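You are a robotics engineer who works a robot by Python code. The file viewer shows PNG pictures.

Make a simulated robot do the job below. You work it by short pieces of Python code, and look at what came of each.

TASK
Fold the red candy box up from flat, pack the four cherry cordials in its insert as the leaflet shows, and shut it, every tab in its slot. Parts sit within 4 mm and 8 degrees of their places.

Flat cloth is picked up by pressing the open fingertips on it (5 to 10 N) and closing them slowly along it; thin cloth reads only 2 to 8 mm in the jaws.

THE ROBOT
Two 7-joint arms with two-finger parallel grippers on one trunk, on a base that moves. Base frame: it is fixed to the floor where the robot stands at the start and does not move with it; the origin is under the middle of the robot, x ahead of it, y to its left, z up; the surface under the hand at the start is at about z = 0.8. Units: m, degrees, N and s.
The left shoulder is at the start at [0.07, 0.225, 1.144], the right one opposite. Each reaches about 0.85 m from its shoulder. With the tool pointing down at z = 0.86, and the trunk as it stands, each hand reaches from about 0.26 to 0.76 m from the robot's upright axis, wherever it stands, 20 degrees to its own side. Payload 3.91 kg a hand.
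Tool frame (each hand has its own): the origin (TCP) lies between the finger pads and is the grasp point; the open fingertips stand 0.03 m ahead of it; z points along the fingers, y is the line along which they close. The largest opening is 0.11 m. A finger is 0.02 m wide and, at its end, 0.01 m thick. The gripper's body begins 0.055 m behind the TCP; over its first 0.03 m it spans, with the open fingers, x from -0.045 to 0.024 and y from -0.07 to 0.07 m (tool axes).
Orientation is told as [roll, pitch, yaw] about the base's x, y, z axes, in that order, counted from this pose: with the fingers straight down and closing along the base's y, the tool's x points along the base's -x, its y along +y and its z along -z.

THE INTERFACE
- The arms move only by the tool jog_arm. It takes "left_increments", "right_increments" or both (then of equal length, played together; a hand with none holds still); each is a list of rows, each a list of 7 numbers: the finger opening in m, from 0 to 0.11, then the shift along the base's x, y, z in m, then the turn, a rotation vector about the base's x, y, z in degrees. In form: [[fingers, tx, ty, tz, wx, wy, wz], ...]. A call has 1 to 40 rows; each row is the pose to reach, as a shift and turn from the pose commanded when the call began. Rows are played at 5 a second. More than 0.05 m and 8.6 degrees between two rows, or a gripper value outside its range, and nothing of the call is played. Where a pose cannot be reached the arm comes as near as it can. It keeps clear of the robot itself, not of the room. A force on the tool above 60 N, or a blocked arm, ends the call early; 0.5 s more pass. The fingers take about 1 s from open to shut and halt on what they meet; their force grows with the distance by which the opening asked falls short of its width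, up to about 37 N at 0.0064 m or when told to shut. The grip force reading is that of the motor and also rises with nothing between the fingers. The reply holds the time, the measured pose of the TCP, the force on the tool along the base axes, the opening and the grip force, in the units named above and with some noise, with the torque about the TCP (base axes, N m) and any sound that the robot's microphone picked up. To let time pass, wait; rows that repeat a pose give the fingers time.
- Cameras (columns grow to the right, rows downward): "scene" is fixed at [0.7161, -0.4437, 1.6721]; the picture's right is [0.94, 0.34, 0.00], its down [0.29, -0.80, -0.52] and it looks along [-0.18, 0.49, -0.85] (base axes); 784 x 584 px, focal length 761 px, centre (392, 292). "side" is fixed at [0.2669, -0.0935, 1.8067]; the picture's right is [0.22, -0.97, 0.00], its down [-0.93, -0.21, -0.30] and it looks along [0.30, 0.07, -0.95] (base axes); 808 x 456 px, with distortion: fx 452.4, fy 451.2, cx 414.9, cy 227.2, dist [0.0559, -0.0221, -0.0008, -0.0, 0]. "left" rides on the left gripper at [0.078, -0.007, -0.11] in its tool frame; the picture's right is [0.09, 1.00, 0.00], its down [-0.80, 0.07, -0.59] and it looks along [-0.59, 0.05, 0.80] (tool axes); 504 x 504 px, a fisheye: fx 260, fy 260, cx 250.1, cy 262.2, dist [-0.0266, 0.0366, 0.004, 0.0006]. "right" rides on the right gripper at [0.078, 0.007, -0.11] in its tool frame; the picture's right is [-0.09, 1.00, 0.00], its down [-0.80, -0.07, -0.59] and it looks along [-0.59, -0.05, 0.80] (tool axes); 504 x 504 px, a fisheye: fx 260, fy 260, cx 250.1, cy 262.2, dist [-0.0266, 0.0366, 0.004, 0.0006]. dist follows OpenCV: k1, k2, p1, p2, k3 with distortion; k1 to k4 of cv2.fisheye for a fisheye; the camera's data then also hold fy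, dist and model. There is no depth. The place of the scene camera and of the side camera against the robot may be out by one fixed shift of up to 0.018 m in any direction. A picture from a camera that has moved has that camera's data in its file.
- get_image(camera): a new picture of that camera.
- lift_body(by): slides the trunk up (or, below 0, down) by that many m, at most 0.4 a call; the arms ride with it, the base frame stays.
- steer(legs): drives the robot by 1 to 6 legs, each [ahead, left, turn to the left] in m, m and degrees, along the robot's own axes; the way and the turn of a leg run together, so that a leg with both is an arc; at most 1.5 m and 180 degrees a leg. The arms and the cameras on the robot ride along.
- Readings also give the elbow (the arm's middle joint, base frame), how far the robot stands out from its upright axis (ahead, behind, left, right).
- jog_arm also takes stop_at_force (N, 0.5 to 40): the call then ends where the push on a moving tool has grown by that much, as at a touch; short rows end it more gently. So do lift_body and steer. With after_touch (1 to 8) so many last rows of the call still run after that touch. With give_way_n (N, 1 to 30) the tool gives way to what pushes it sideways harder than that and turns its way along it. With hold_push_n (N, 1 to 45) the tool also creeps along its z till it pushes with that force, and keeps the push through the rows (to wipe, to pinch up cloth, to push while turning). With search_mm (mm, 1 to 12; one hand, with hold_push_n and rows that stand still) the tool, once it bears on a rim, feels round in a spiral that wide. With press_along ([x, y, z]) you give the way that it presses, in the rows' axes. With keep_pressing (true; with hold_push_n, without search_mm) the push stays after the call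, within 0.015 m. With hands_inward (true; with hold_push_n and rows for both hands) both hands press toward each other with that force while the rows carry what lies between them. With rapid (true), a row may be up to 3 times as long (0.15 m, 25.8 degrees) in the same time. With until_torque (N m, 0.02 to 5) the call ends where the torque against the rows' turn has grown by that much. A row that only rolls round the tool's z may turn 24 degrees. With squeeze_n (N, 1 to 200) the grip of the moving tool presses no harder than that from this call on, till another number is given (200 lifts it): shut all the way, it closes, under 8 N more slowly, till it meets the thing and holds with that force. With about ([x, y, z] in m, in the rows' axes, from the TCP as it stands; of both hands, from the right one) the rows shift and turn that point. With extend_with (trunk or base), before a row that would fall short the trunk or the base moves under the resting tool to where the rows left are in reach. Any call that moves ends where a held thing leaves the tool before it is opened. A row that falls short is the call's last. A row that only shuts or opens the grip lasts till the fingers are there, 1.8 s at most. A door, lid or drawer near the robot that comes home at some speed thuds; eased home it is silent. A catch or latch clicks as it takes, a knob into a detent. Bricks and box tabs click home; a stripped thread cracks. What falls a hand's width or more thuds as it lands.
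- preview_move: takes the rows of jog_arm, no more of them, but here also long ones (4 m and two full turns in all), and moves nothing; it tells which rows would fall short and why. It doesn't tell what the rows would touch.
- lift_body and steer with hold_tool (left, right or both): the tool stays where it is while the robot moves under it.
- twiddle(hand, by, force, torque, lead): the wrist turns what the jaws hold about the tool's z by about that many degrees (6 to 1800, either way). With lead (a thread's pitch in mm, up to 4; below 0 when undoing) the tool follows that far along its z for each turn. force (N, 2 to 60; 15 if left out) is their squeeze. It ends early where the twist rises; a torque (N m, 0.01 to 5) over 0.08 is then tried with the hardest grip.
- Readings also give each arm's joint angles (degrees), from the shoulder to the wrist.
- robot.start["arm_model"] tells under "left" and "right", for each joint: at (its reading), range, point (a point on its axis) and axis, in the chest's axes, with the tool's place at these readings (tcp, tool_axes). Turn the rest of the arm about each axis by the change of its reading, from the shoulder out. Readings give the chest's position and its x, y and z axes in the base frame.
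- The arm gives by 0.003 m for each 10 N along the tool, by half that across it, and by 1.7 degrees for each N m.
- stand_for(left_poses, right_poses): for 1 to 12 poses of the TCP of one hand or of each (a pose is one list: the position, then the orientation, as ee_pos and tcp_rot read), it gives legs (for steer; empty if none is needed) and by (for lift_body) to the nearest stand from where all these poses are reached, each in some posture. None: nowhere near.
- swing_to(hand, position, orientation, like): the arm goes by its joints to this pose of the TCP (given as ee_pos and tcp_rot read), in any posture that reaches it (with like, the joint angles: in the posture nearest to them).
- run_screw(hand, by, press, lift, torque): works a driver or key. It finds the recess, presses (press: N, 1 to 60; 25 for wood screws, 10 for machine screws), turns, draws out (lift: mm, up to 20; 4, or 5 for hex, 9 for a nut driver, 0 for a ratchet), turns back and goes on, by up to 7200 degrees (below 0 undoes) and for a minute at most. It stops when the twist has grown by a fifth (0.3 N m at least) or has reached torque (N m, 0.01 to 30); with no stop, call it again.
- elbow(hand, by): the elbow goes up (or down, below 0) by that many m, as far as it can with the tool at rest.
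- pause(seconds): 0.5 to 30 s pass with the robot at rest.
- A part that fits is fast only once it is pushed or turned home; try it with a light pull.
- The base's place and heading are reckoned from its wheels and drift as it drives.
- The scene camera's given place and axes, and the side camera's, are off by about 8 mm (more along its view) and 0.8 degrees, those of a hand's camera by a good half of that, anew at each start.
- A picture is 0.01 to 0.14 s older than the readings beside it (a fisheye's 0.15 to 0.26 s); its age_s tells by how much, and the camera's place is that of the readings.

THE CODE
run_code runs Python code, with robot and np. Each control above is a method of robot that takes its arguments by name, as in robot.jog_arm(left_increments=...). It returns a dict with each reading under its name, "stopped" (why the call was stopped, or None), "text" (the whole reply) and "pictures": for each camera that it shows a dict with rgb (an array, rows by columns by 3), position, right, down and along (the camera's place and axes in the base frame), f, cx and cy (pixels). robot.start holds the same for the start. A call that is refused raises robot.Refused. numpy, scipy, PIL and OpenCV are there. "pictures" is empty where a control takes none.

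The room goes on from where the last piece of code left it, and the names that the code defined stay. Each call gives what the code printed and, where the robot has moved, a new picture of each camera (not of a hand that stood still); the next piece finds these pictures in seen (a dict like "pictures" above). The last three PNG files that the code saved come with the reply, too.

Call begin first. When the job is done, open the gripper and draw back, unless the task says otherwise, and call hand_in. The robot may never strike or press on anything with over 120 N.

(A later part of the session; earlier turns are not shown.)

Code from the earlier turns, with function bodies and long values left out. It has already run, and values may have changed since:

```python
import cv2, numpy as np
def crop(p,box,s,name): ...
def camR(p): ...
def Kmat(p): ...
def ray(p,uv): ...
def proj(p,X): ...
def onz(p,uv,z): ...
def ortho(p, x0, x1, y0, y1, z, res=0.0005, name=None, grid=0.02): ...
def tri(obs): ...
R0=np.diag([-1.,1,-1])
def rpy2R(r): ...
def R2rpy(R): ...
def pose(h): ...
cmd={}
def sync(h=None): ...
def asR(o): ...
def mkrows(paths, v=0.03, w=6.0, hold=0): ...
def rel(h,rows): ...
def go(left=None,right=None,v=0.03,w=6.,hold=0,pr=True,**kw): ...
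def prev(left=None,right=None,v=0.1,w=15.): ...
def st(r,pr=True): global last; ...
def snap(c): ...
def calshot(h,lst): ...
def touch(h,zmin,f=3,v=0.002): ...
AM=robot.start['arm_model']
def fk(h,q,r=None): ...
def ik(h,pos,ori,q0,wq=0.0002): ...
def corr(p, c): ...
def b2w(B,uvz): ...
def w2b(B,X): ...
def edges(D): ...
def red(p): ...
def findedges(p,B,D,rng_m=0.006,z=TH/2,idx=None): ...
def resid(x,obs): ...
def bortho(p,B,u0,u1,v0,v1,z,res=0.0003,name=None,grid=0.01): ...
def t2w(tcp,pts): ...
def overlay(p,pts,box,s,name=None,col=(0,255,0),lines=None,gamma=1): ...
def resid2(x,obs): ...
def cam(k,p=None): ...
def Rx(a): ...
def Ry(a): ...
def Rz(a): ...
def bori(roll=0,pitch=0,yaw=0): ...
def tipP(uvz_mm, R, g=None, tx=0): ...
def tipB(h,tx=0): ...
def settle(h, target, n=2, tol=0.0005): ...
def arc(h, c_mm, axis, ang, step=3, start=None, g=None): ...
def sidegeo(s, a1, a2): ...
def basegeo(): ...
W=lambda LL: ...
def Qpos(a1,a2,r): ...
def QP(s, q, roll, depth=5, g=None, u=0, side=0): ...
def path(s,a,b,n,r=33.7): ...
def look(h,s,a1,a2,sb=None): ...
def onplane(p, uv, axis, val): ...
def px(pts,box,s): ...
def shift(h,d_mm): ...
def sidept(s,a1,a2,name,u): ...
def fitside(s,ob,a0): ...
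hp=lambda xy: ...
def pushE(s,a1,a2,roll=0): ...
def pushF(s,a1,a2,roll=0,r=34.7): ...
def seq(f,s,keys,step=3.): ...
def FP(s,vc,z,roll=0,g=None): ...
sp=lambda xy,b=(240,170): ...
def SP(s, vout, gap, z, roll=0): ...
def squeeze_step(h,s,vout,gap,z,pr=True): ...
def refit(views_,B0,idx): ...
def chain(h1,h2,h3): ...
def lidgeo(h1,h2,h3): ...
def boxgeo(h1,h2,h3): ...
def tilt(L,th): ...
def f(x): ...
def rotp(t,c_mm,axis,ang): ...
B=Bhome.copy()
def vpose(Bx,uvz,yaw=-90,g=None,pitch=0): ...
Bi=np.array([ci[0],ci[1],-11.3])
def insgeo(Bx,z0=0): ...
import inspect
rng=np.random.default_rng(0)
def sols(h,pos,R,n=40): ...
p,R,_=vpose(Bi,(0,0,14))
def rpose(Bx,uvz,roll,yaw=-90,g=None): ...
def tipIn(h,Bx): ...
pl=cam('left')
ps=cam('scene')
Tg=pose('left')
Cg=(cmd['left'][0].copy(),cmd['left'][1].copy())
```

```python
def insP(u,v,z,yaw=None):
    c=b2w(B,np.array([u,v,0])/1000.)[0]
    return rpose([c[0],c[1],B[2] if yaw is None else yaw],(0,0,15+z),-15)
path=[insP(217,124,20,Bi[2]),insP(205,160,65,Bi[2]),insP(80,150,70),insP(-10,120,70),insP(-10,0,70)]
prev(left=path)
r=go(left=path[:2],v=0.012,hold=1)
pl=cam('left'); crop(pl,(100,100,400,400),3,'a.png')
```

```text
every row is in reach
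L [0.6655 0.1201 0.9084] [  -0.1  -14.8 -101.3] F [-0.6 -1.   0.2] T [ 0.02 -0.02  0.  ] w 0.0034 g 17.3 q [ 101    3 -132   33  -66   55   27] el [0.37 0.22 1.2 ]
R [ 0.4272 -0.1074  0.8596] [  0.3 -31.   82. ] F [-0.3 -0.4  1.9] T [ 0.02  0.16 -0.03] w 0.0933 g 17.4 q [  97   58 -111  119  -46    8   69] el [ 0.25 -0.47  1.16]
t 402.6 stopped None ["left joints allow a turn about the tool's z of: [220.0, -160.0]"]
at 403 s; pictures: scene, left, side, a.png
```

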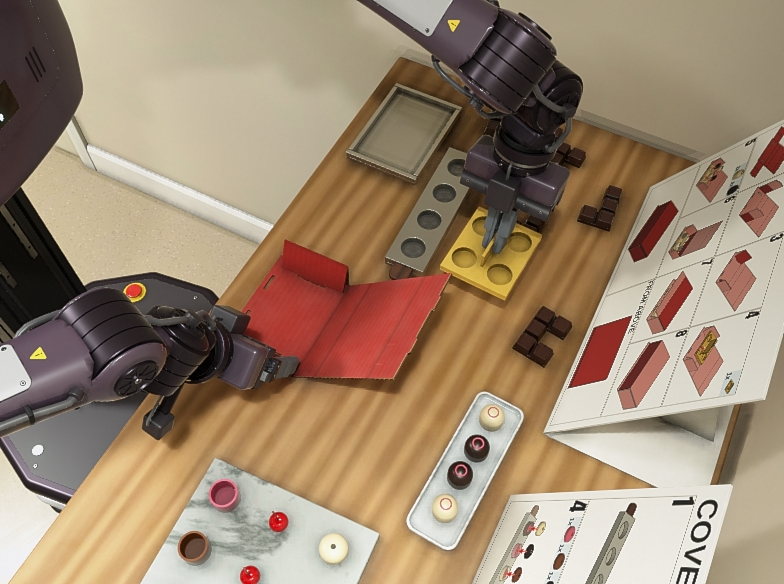

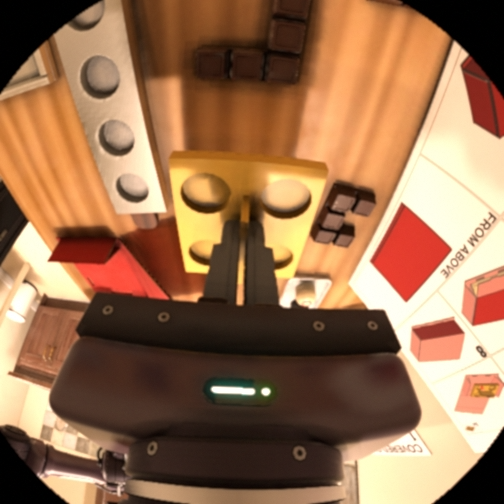

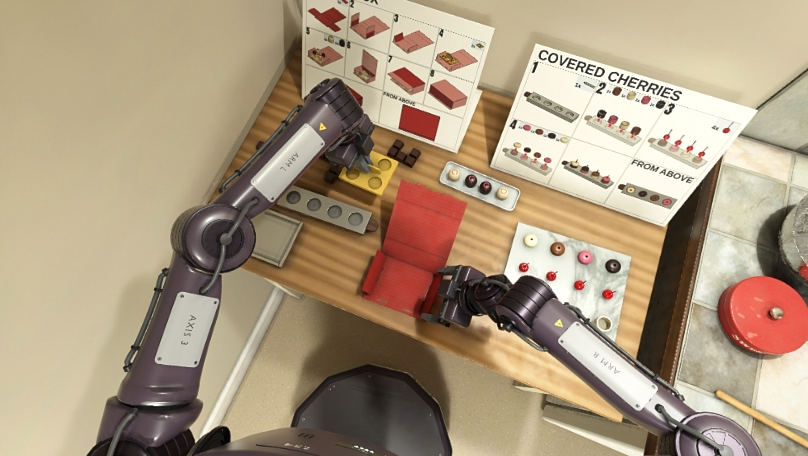

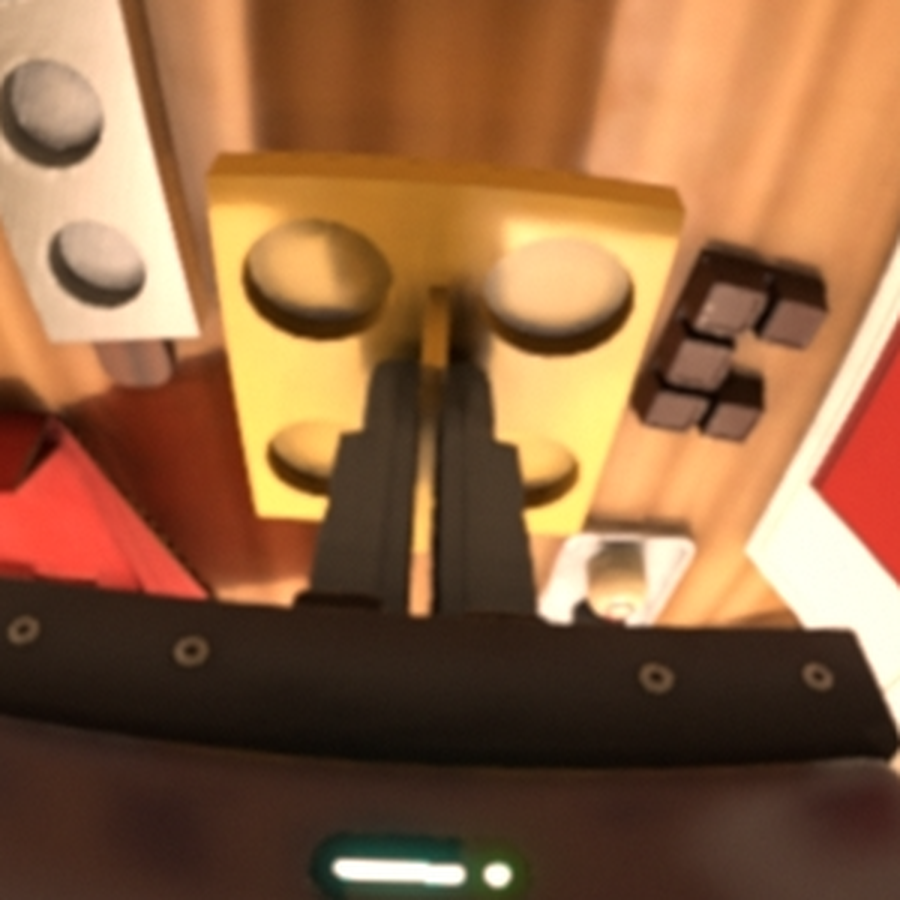

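```python
for w_ in [insP(110,150,70),insP(30,130,70),insP(0,60,70),insP(0,0,70)]:
    r=go(left=[w_],v=0.02,pr=False); print(np.round(r['left_elbow'],3),r['left_joint angles'],tipB('left'))
    if r['left_elbow'][1]>0.40: break
r=st(robot.pause(seconds=0.5))
pl=cam('left'); ps=cam('scene'); pd=cam('side')
overlay(pl,None,(100,100,400,400),3,'a.png',lines=insgeo(B,0.07))
overlay(ps,None,(200,200,420,400),4,'b.png',lines=insgeo(B,0.07))
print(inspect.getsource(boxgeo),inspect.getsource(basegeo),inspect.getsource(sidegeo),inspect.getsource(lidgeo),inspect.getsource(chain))
```

```text
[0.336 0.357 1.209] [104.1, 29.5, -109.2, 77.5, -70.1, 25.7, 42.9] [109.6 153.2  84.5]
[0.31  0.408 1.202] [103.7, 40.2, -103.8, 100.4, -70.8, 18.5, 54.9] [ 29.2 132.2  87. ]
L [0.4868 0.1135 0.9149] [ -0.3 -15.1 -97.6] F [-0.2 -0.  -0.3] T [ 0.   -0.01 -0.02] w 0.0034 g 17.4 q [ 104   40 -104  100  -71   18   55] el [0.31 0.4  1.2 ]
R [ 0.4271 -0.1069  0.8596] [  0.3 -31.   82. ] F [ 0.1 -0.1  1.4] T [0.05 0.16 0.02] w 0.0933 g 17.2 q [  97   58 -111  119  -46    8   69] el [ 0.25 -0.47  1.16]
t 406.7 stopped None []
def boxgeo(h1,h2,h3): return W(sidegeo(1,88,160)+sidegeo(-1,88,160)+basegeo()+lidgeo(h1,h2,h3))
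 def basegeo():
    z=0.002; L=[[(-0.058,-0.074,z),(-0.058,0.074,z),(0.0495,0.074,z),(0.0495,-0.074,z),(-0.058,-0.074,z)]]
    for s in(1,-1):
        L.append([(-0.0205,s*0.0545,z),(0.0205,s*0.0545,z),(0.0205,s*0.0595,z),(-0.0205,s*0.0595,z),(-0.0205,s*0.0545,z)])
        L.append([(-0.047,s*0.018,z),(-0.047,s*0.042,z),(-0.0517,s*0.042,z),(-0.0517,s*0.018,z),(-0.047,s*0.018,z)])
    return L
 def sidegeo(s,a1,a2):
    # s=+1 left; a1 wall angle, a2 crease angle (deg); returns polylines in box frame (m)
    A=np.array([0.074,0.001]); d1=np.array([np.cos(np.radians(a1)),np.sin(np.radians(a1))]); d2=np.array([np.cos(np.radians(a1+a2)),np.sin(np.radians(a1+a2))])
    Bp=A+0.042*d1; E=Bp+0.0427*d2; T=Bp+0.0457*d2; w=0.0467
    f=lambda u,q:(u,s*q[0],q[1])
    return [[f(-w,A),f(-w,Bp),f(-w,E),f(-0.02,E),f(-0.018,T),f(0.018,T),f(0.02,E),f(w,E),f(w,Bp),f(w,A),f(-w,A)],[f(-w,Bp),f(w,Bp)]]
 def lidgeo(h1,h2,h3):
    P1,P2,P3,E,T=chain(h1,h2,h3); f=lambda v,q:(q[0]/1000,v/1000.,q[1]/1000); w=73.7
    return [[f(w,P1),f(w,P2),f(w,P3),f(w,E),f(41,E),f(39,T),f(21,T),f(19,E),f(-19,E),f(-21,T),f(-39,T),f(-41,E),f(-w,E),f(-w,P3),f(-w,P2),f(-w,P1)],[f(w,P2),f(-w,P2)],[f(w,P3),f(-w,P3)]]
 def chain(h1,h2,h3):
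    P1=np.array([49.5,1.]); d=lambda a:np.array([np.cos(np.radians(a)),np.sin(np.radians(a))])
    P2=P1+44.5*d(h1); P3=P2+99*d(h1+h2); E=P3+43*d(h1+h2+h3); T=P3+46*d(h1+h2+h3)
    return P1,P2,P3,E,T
at 407 s; pictures: scene, left, side, a.png, b.png
```

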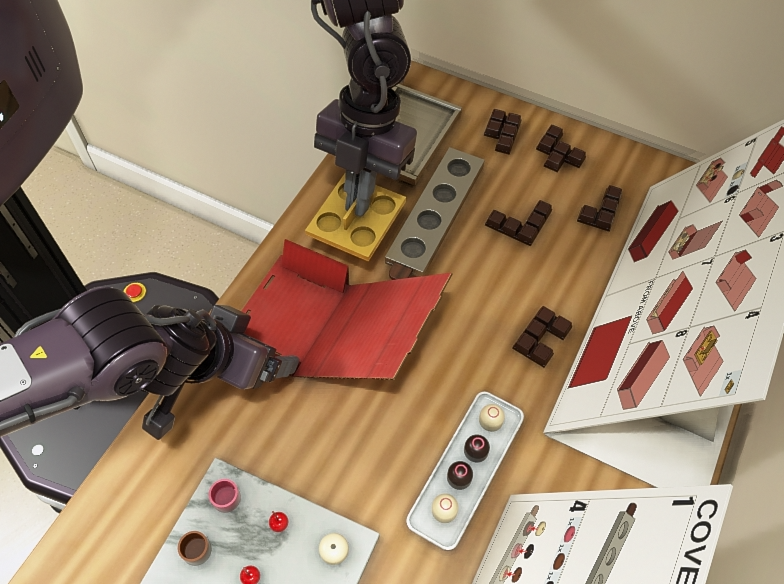

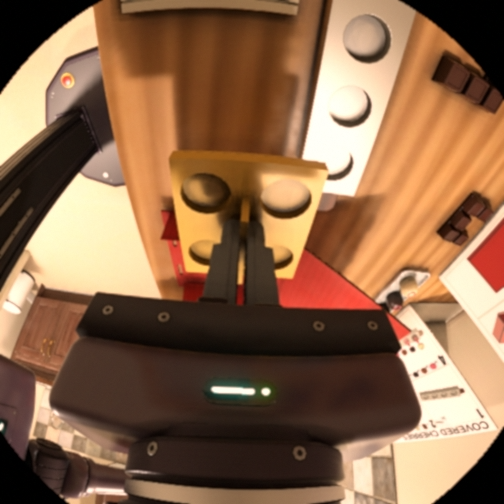

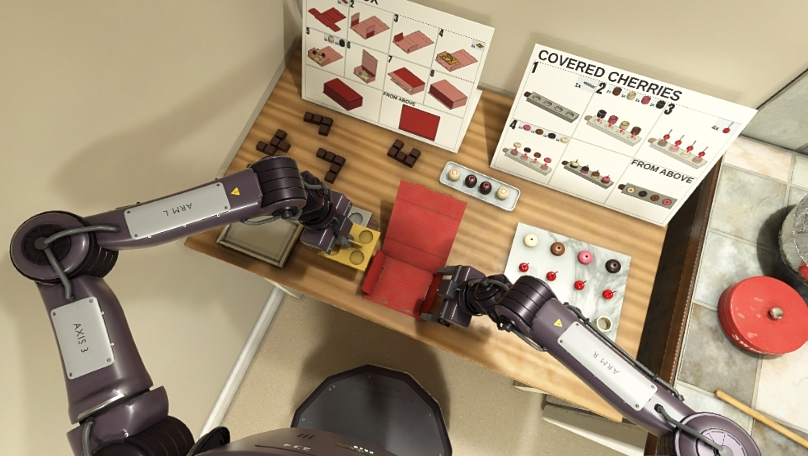

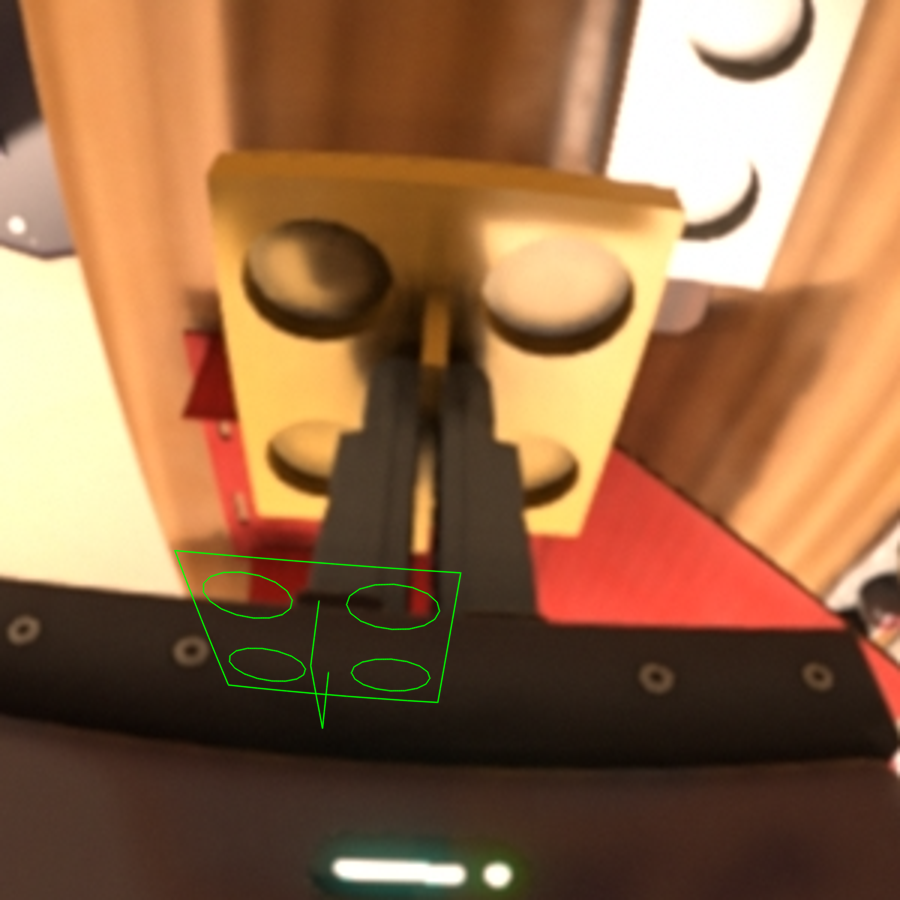

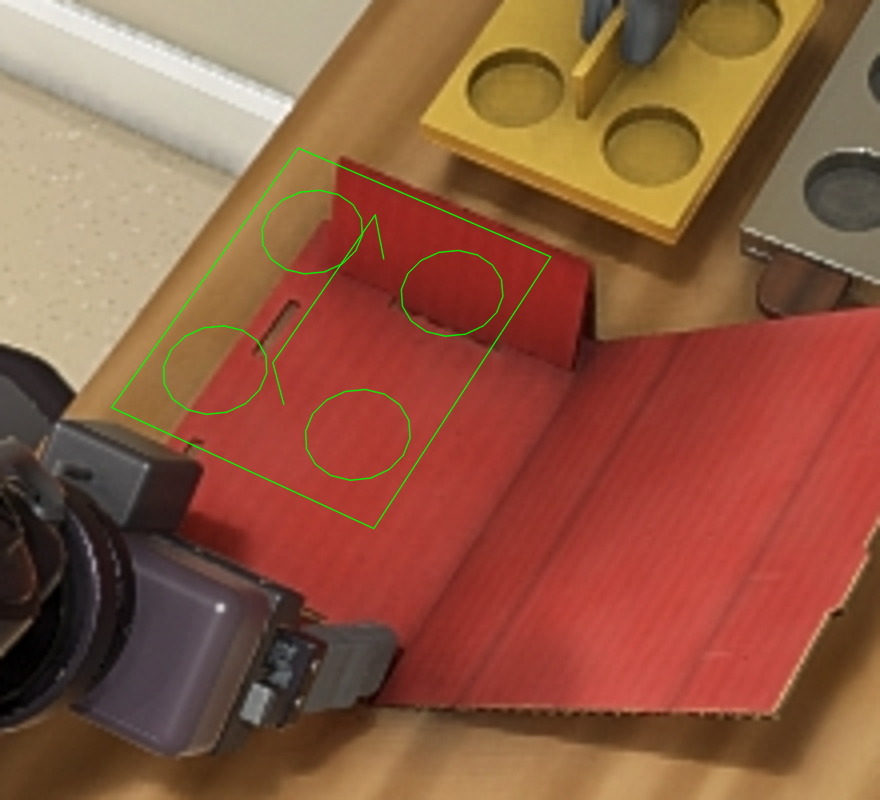

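```python
for w_ in [insP(28,80,70),insP(15,30,70),insP(0,0,70)]:
    r=go(left=[w_],v=0.02,pr=False); print(np.round(r['left_elbow'],3),r['left_joint angles'],tipB('left'))
    if r['left_elbow'][1]>0.415: break
else:
    r=go(left=[insP(0,0,22)],v=0.008,hold=2,stop_at_force=4)
print(tipB('left'))
pl=cam('left'); ps=cam('scene'); pd=cam('side')
overlay(pl,None,(100,100,400,400),3,'a.png',lines=insgeo(B,0.022)+boxgeo(43,0,0))
overlay(ps,None,(200,200,420,400),4,'b.png',lines=insgeo(B,0.022)+boxgeo(43,0,0))
overlay(pd,None,(330,200,490,340),6,'c.png',lines=insgeo(B,0.022)+boxgeo(43,0,0))
```

```text
[0.324 0.377 1.203] [102.3, 33.4, -102.3, 100.0, -69.5, 16.8, 61.4] [28.  82.  84.1]
[0.342 0.344 1.203] [101.5, 27.3, -101.0, 101.1, -68.3, 14.9, 68.7] [14.7 32.5 83.3]
[0.347 0.329 1.201] [100.7, 23.8, -99.3, 102.7, -68.4, 13.1, 73.6] [ 0.5  1.6 84.7]
L [ 0.4398 -0.0108  0.8663] [ -0.3 -15.1 -97.6] F [ 0.  -0.3 -0.3] T [0.01 0.   0.  ] w 0.0034 g 17.2 q [  96   23 -102  101  -65    8   71] el [0.35 0.32 1.17]
R [ 0.4272 -0.1073  0.8596] [  0.4 -31.   81.9] F [ 0.1 -0.   2.2] T [ 0.04  0.12 -0.04] w 0.0933 g 17.2 q [  97   58 -111  119  -46    8   69] el [ 0.25 -0.47  1.17]
t 411.9 stopped None ["left joints allow a turn about the tool's z of: [270.0, -100.0]"]
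[-0.3  2.1 37. ]
at 412 s; pictures: scene, left, side, a.png, b.png, c.png
```

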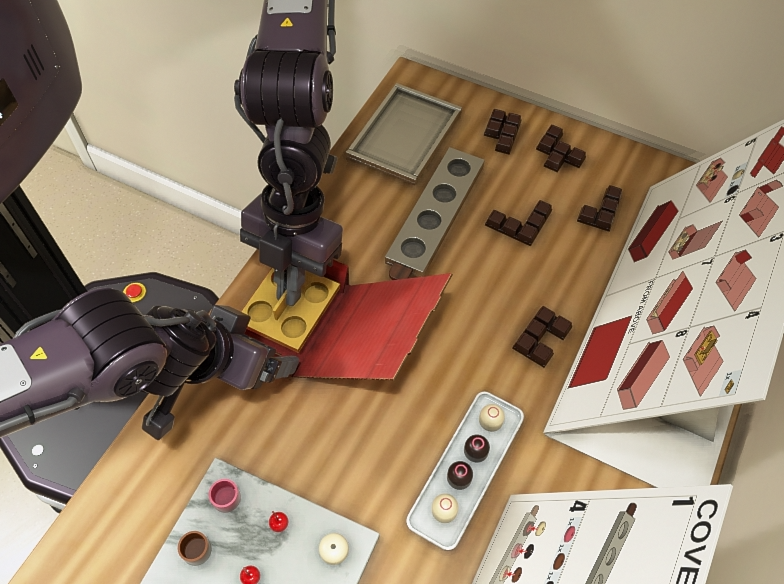

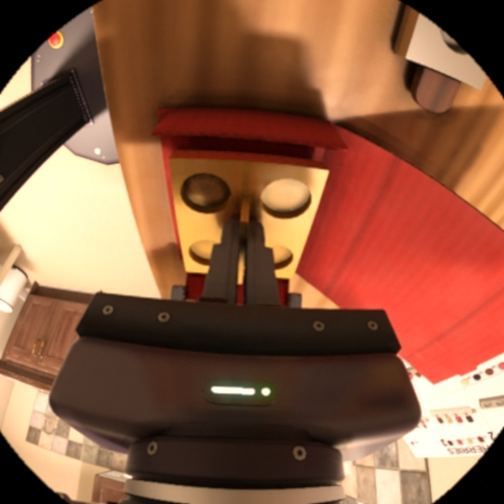

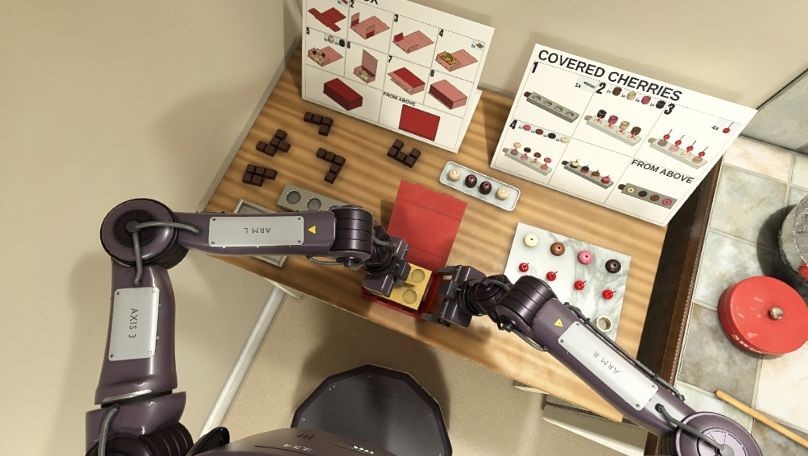

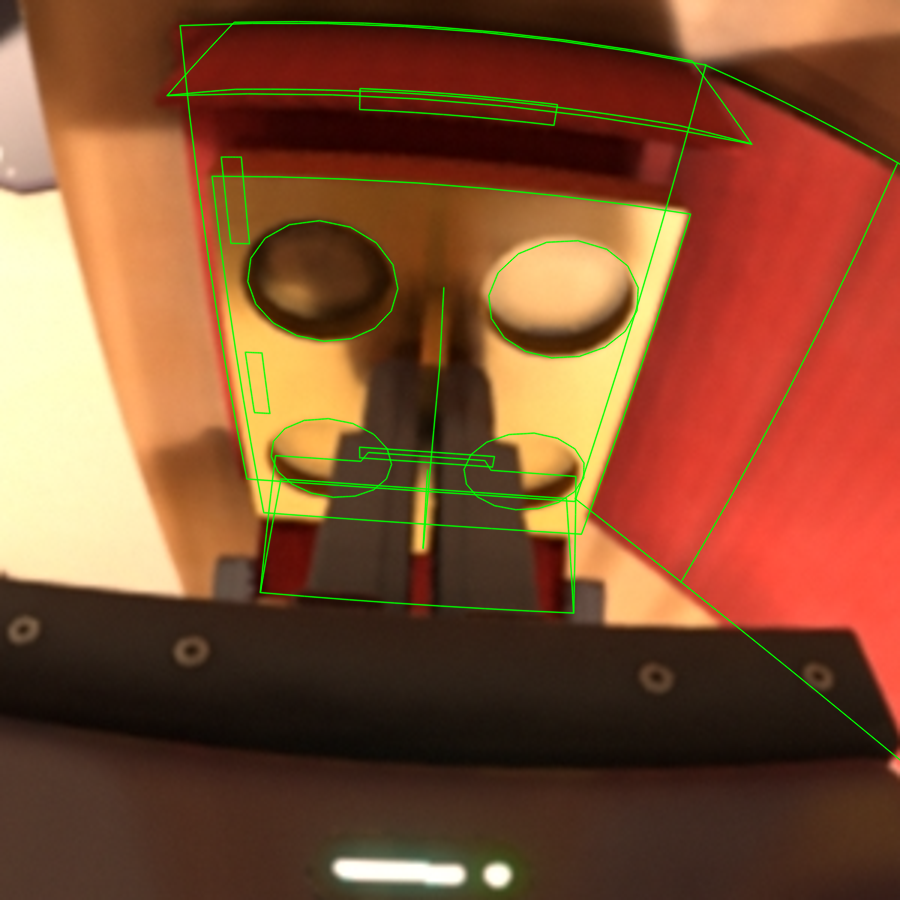

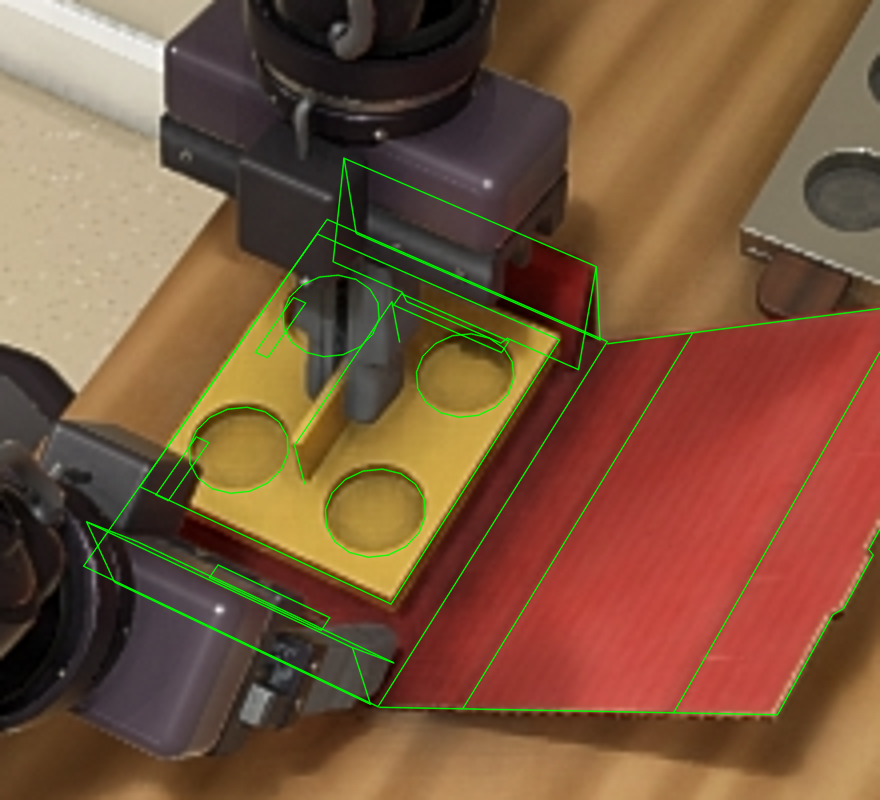

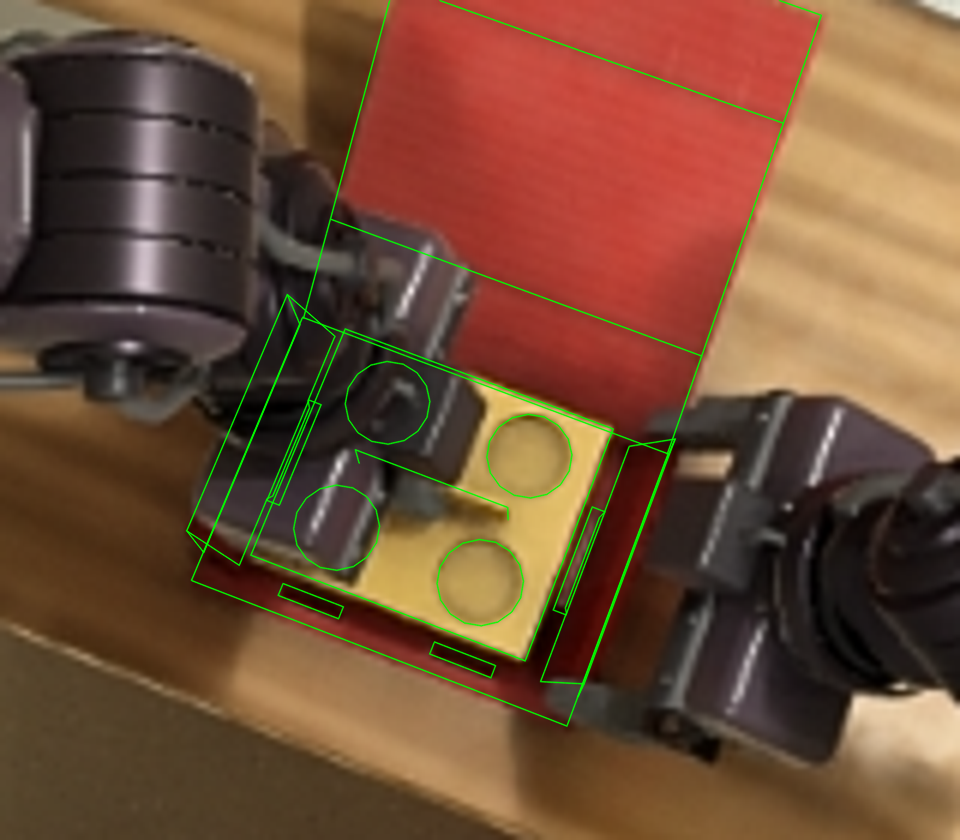

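```python
r=go(left=[insP(0.3,-0.3,5)],v=0.004,hold=2,stop_at_force=4,pr=False); print(tipB('left'),r['left_mean force'])
for z in(3.5,2.5,1.5,0.5):
    r=go(left=[insP(0.3,-0.3,z)],hold=2,pr=False); f=r['left_mean force']; print(z,tipB('left'),f,r['left_torque'])
    if f[2]>1.0: break
pl=cam('left'); ps=cam('scene'); pd=cam('side')
overlay(pl,None,(100,100,400,400),3,'a.png',lines=insgeo(B,0.002)+boxgeo(43,0,0))
overlay(ps,None,(200,200,420,400),4,'b.png',lines=insgeo(B,0.002))
overlay(pd,None,(330,200,490,340),6,'c.png',lines=insgeo(B,0.002))
```

```text
[-0.2  1.8 19.9] [-0.08, -0.25, -0.08]
3.5 [ 1.   2.2 18.1] [-0.16, -0.2, 0.63] [0.03, -0.07, -0.01]
2.5 [ 1.3  1.8 18.7] [-0.44, 0.03, 2.92] [0.13, -0.07, -0.01]
at 415 s; pictures: scene, left, side, a.png, b.png, c.png
```

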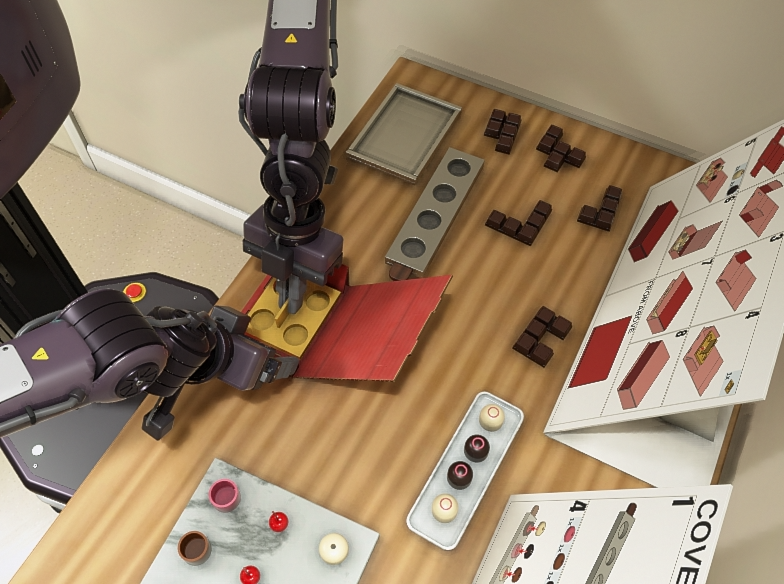

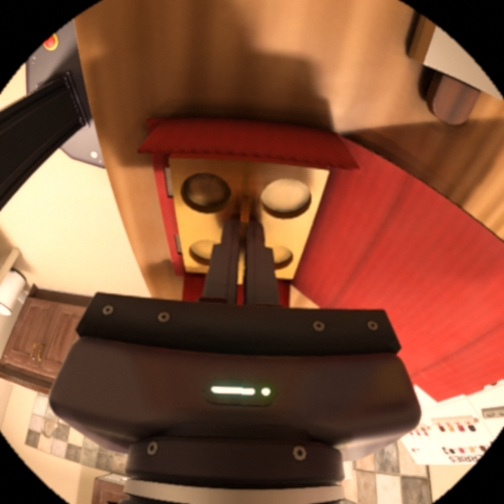

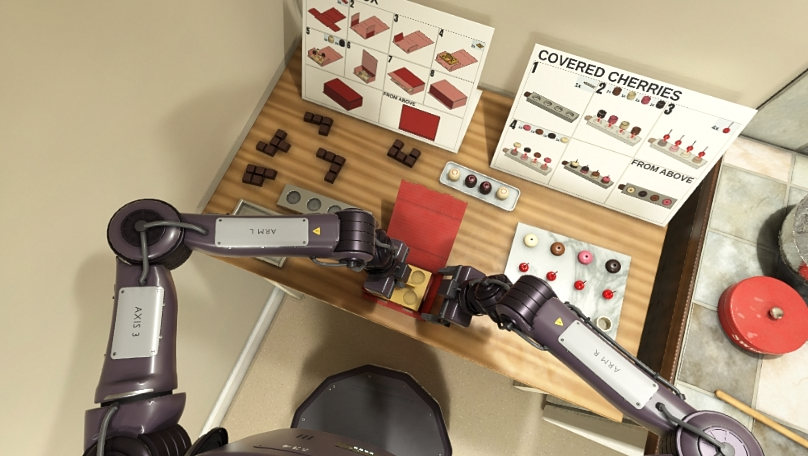

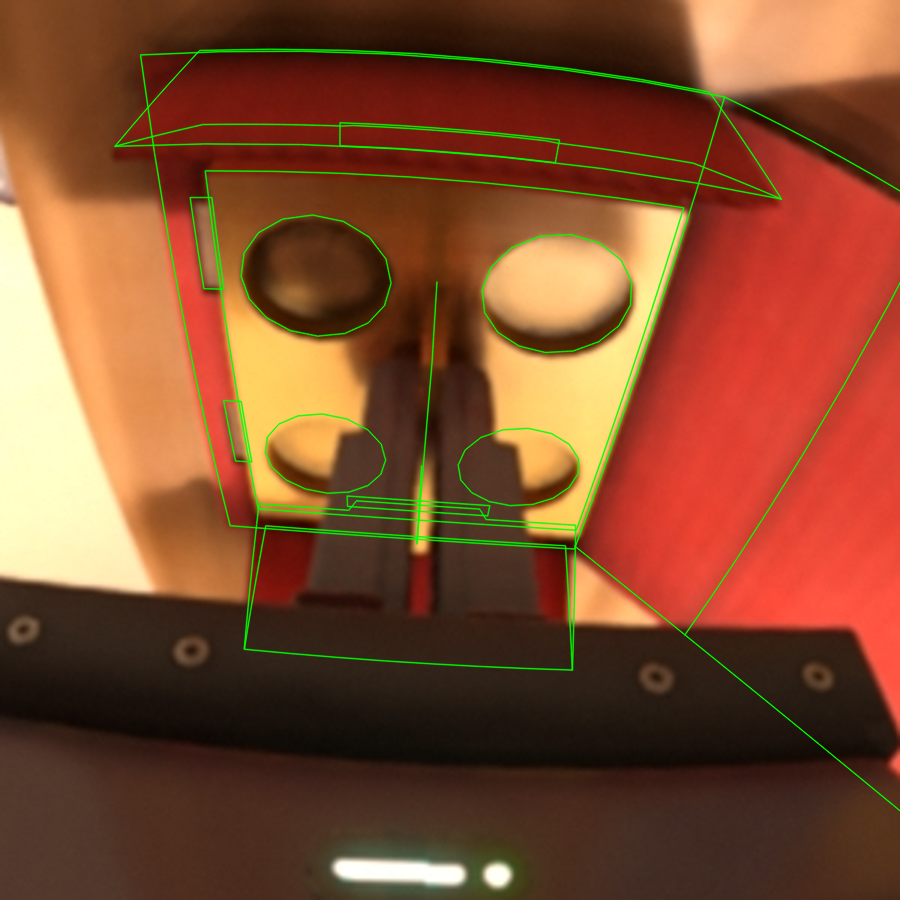

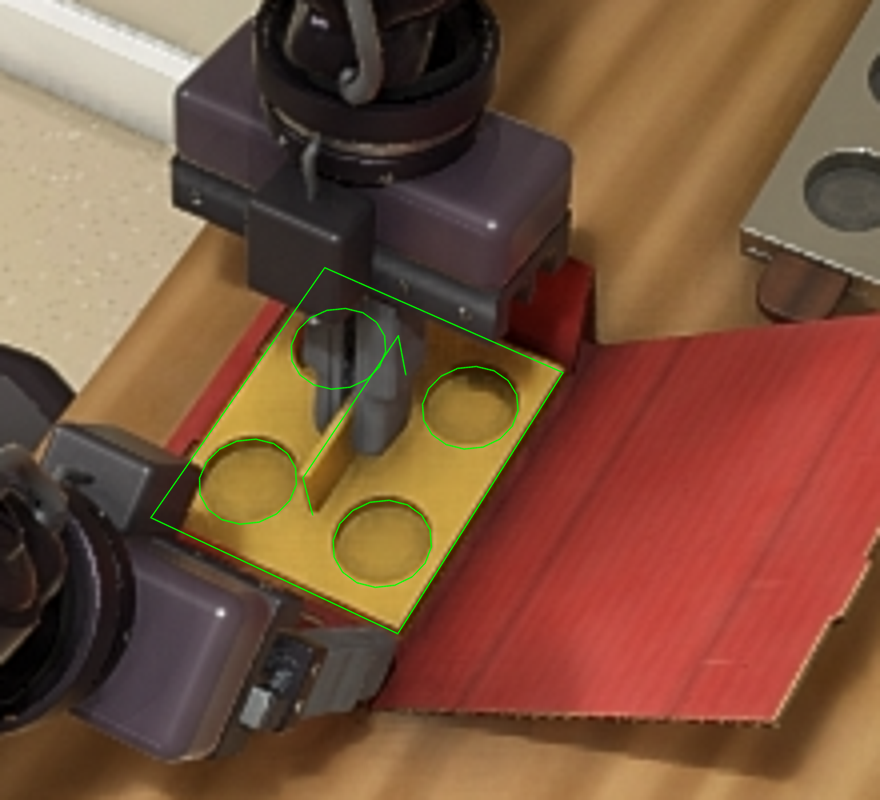

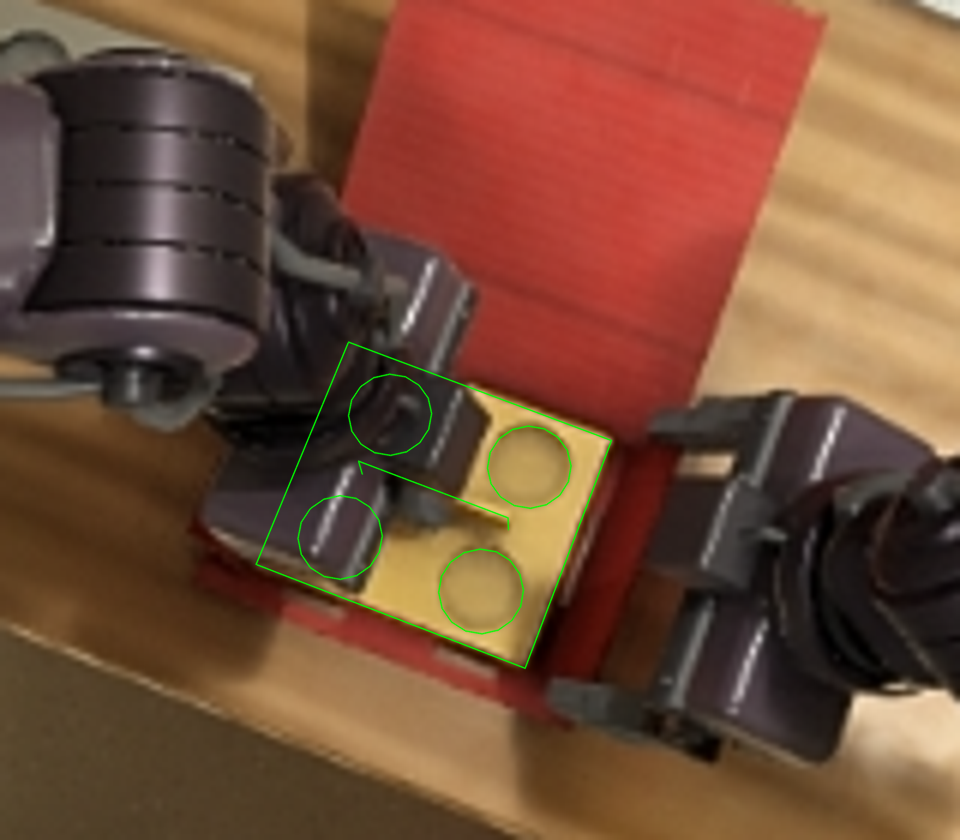

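```python
r=go(right=[(None,None,0.105)],hold=3,squeeze_n=200,pr=False); print(r['right_grip_width'],r['left_mean force'],r['right_mean force'])
p,R=cmd['right']
r=go(right=[(p-R[:,2]*0.04,None,None),(p-R[:,2]*0.08+np.array([0,-0.02,0.02]),None,None)],v=0.01,hold=1)
ps=cam('scene'); pr_=cam('right')
overlay(ps,None,(200,200,460,420),4,'b.png',lines=insgeo(B,0.002)+boxgeo(43,0,0))
overlay(pr_,None,(50,50,450,400),2.5,'a.png',lines=insgeo(B,0.002)+boxgeo(43,0,0))
```

```text
0.105 [-0.17, -0.07, 2.65] [0.51, -0.2, 0.61]
L [ 0.4412 -0.0113  0.8478] [ -0.2 -15.1 -97.8] F [ 0.7 -1.   2.9] T [ 0.13 -0.04 -0.01] w 0.0034 g 17.4 q [  94   22 -104  100  -62    6   70] el [0.35 0.32 1.17]
R [ 0.42   -0.1684  0.9481] [  0.  -30.8  82. ] F [-0.4  0.4 -0.9] T [ 0.02  0.03 -0.03] w 0.105 g 0.1 q [ 107   70 -105  123  -60   19   66] el [ 0.19 -0.5   1.19]
t 418.9 stopped None ["right joints allow a turn about the tool's z of: [100.0, -240.0]"]
at 419 s; pictures: scene, right, side, b.png, a.png
```

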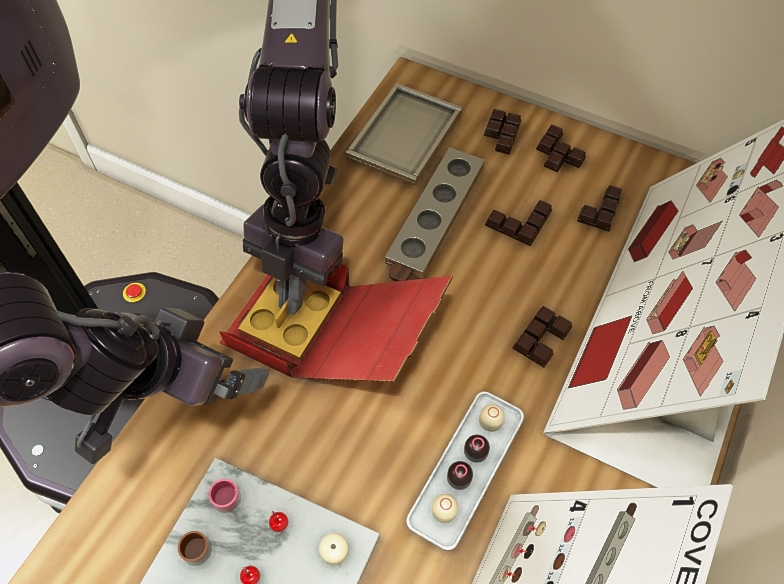

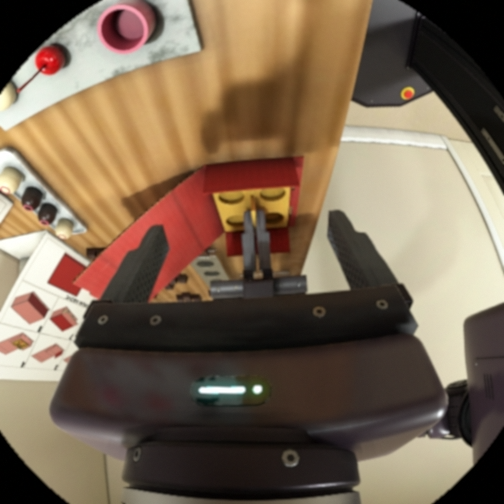

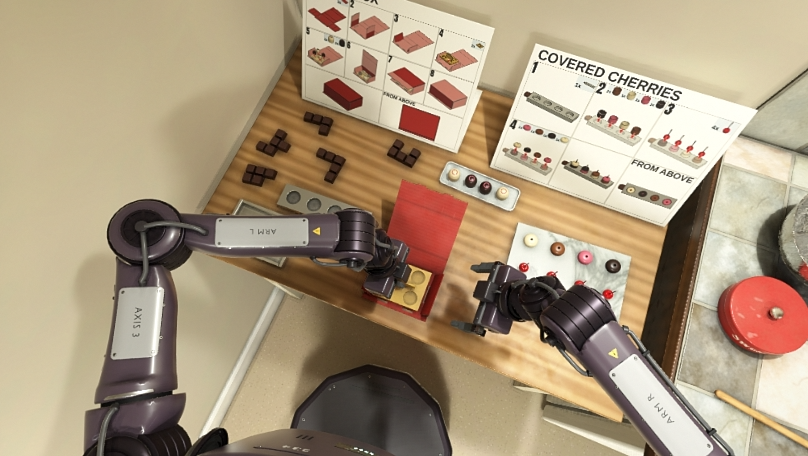

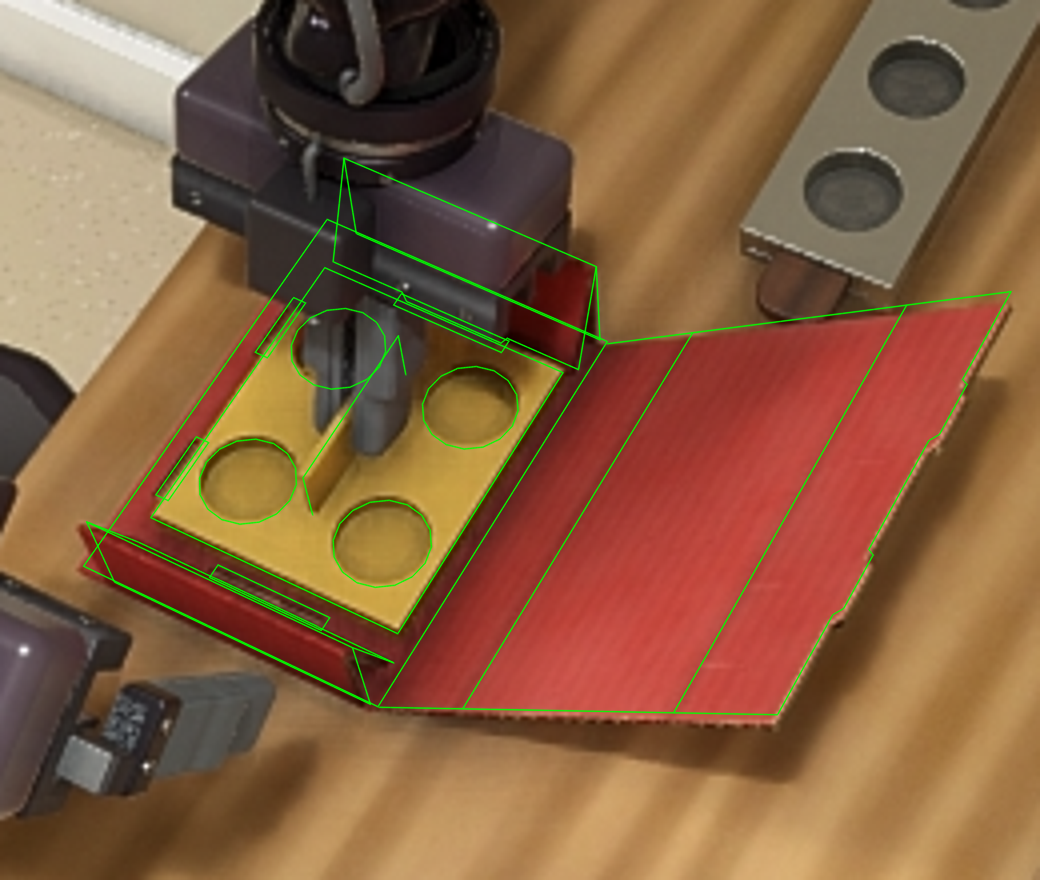

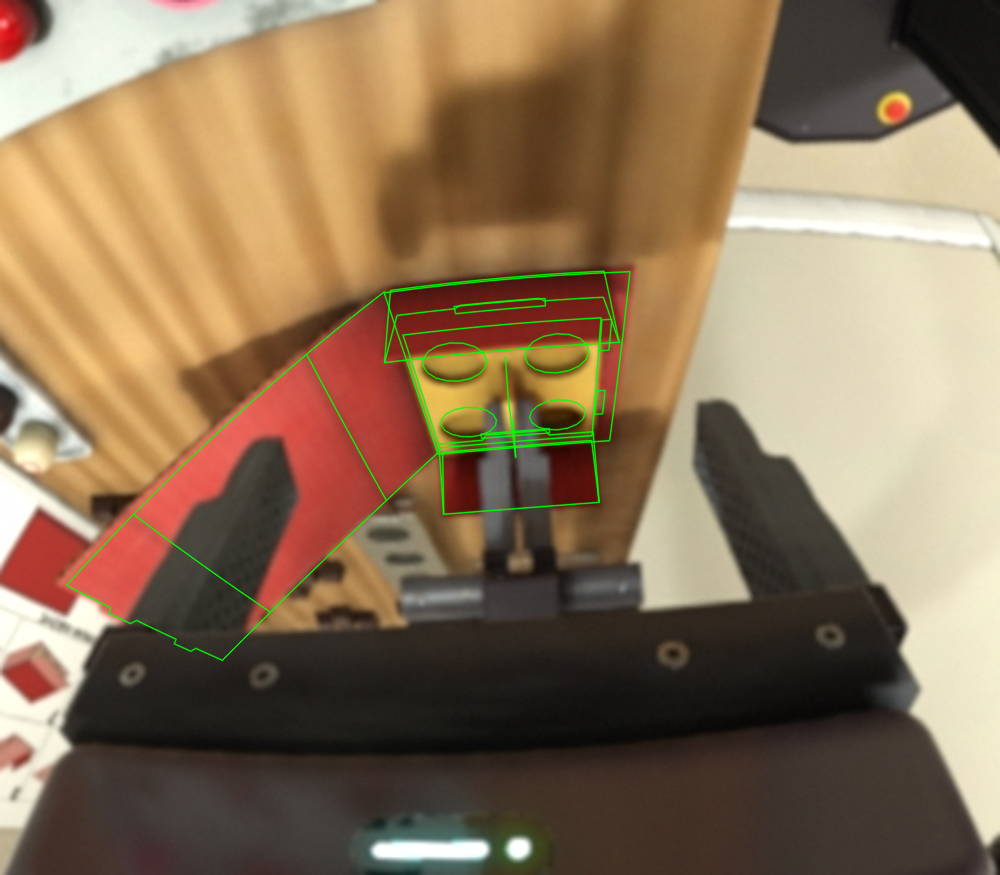

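```python
r=go(left=[insP(0.3,-0.3,3.2)],hold=1,pr=False)
r=go(left=[(None,None,0.012)],hold=4,squeeze_n=200)
ps=cam('scene')
overlay(ps,None,(200,200,460,420),4,'b.png',lines=insgeo(B,0.002)+boxgeo(42,0,0))
```

```text
L [ 0.441  -0.0115  0.8481] [  0.2 -14.8 -97.6] F [-0.1  0.1  0.3] T [ 0.   -0.01  0.02] w 0.0119 g 0.1 q [  94   22 -104  100  -62    6   70] el [0.36 0.32 1.17]
R [ 0.4205 -0.1689  0.948 ] [  0.  -30.8  81.9] F [-0.3  0.2 -0.1] T [ 0.02 -0.01 -0.01] w 0.105 g 0.1 q [ 107   70 -105  123  -60   19   66] el [ 0.19 -0.5   1.19]
t 421.1 stopped None ["left joints allow a turn about the tool's z of: [260.0, -110.0]"]
at 421 s; pictures: scene, left, side, b.png
```

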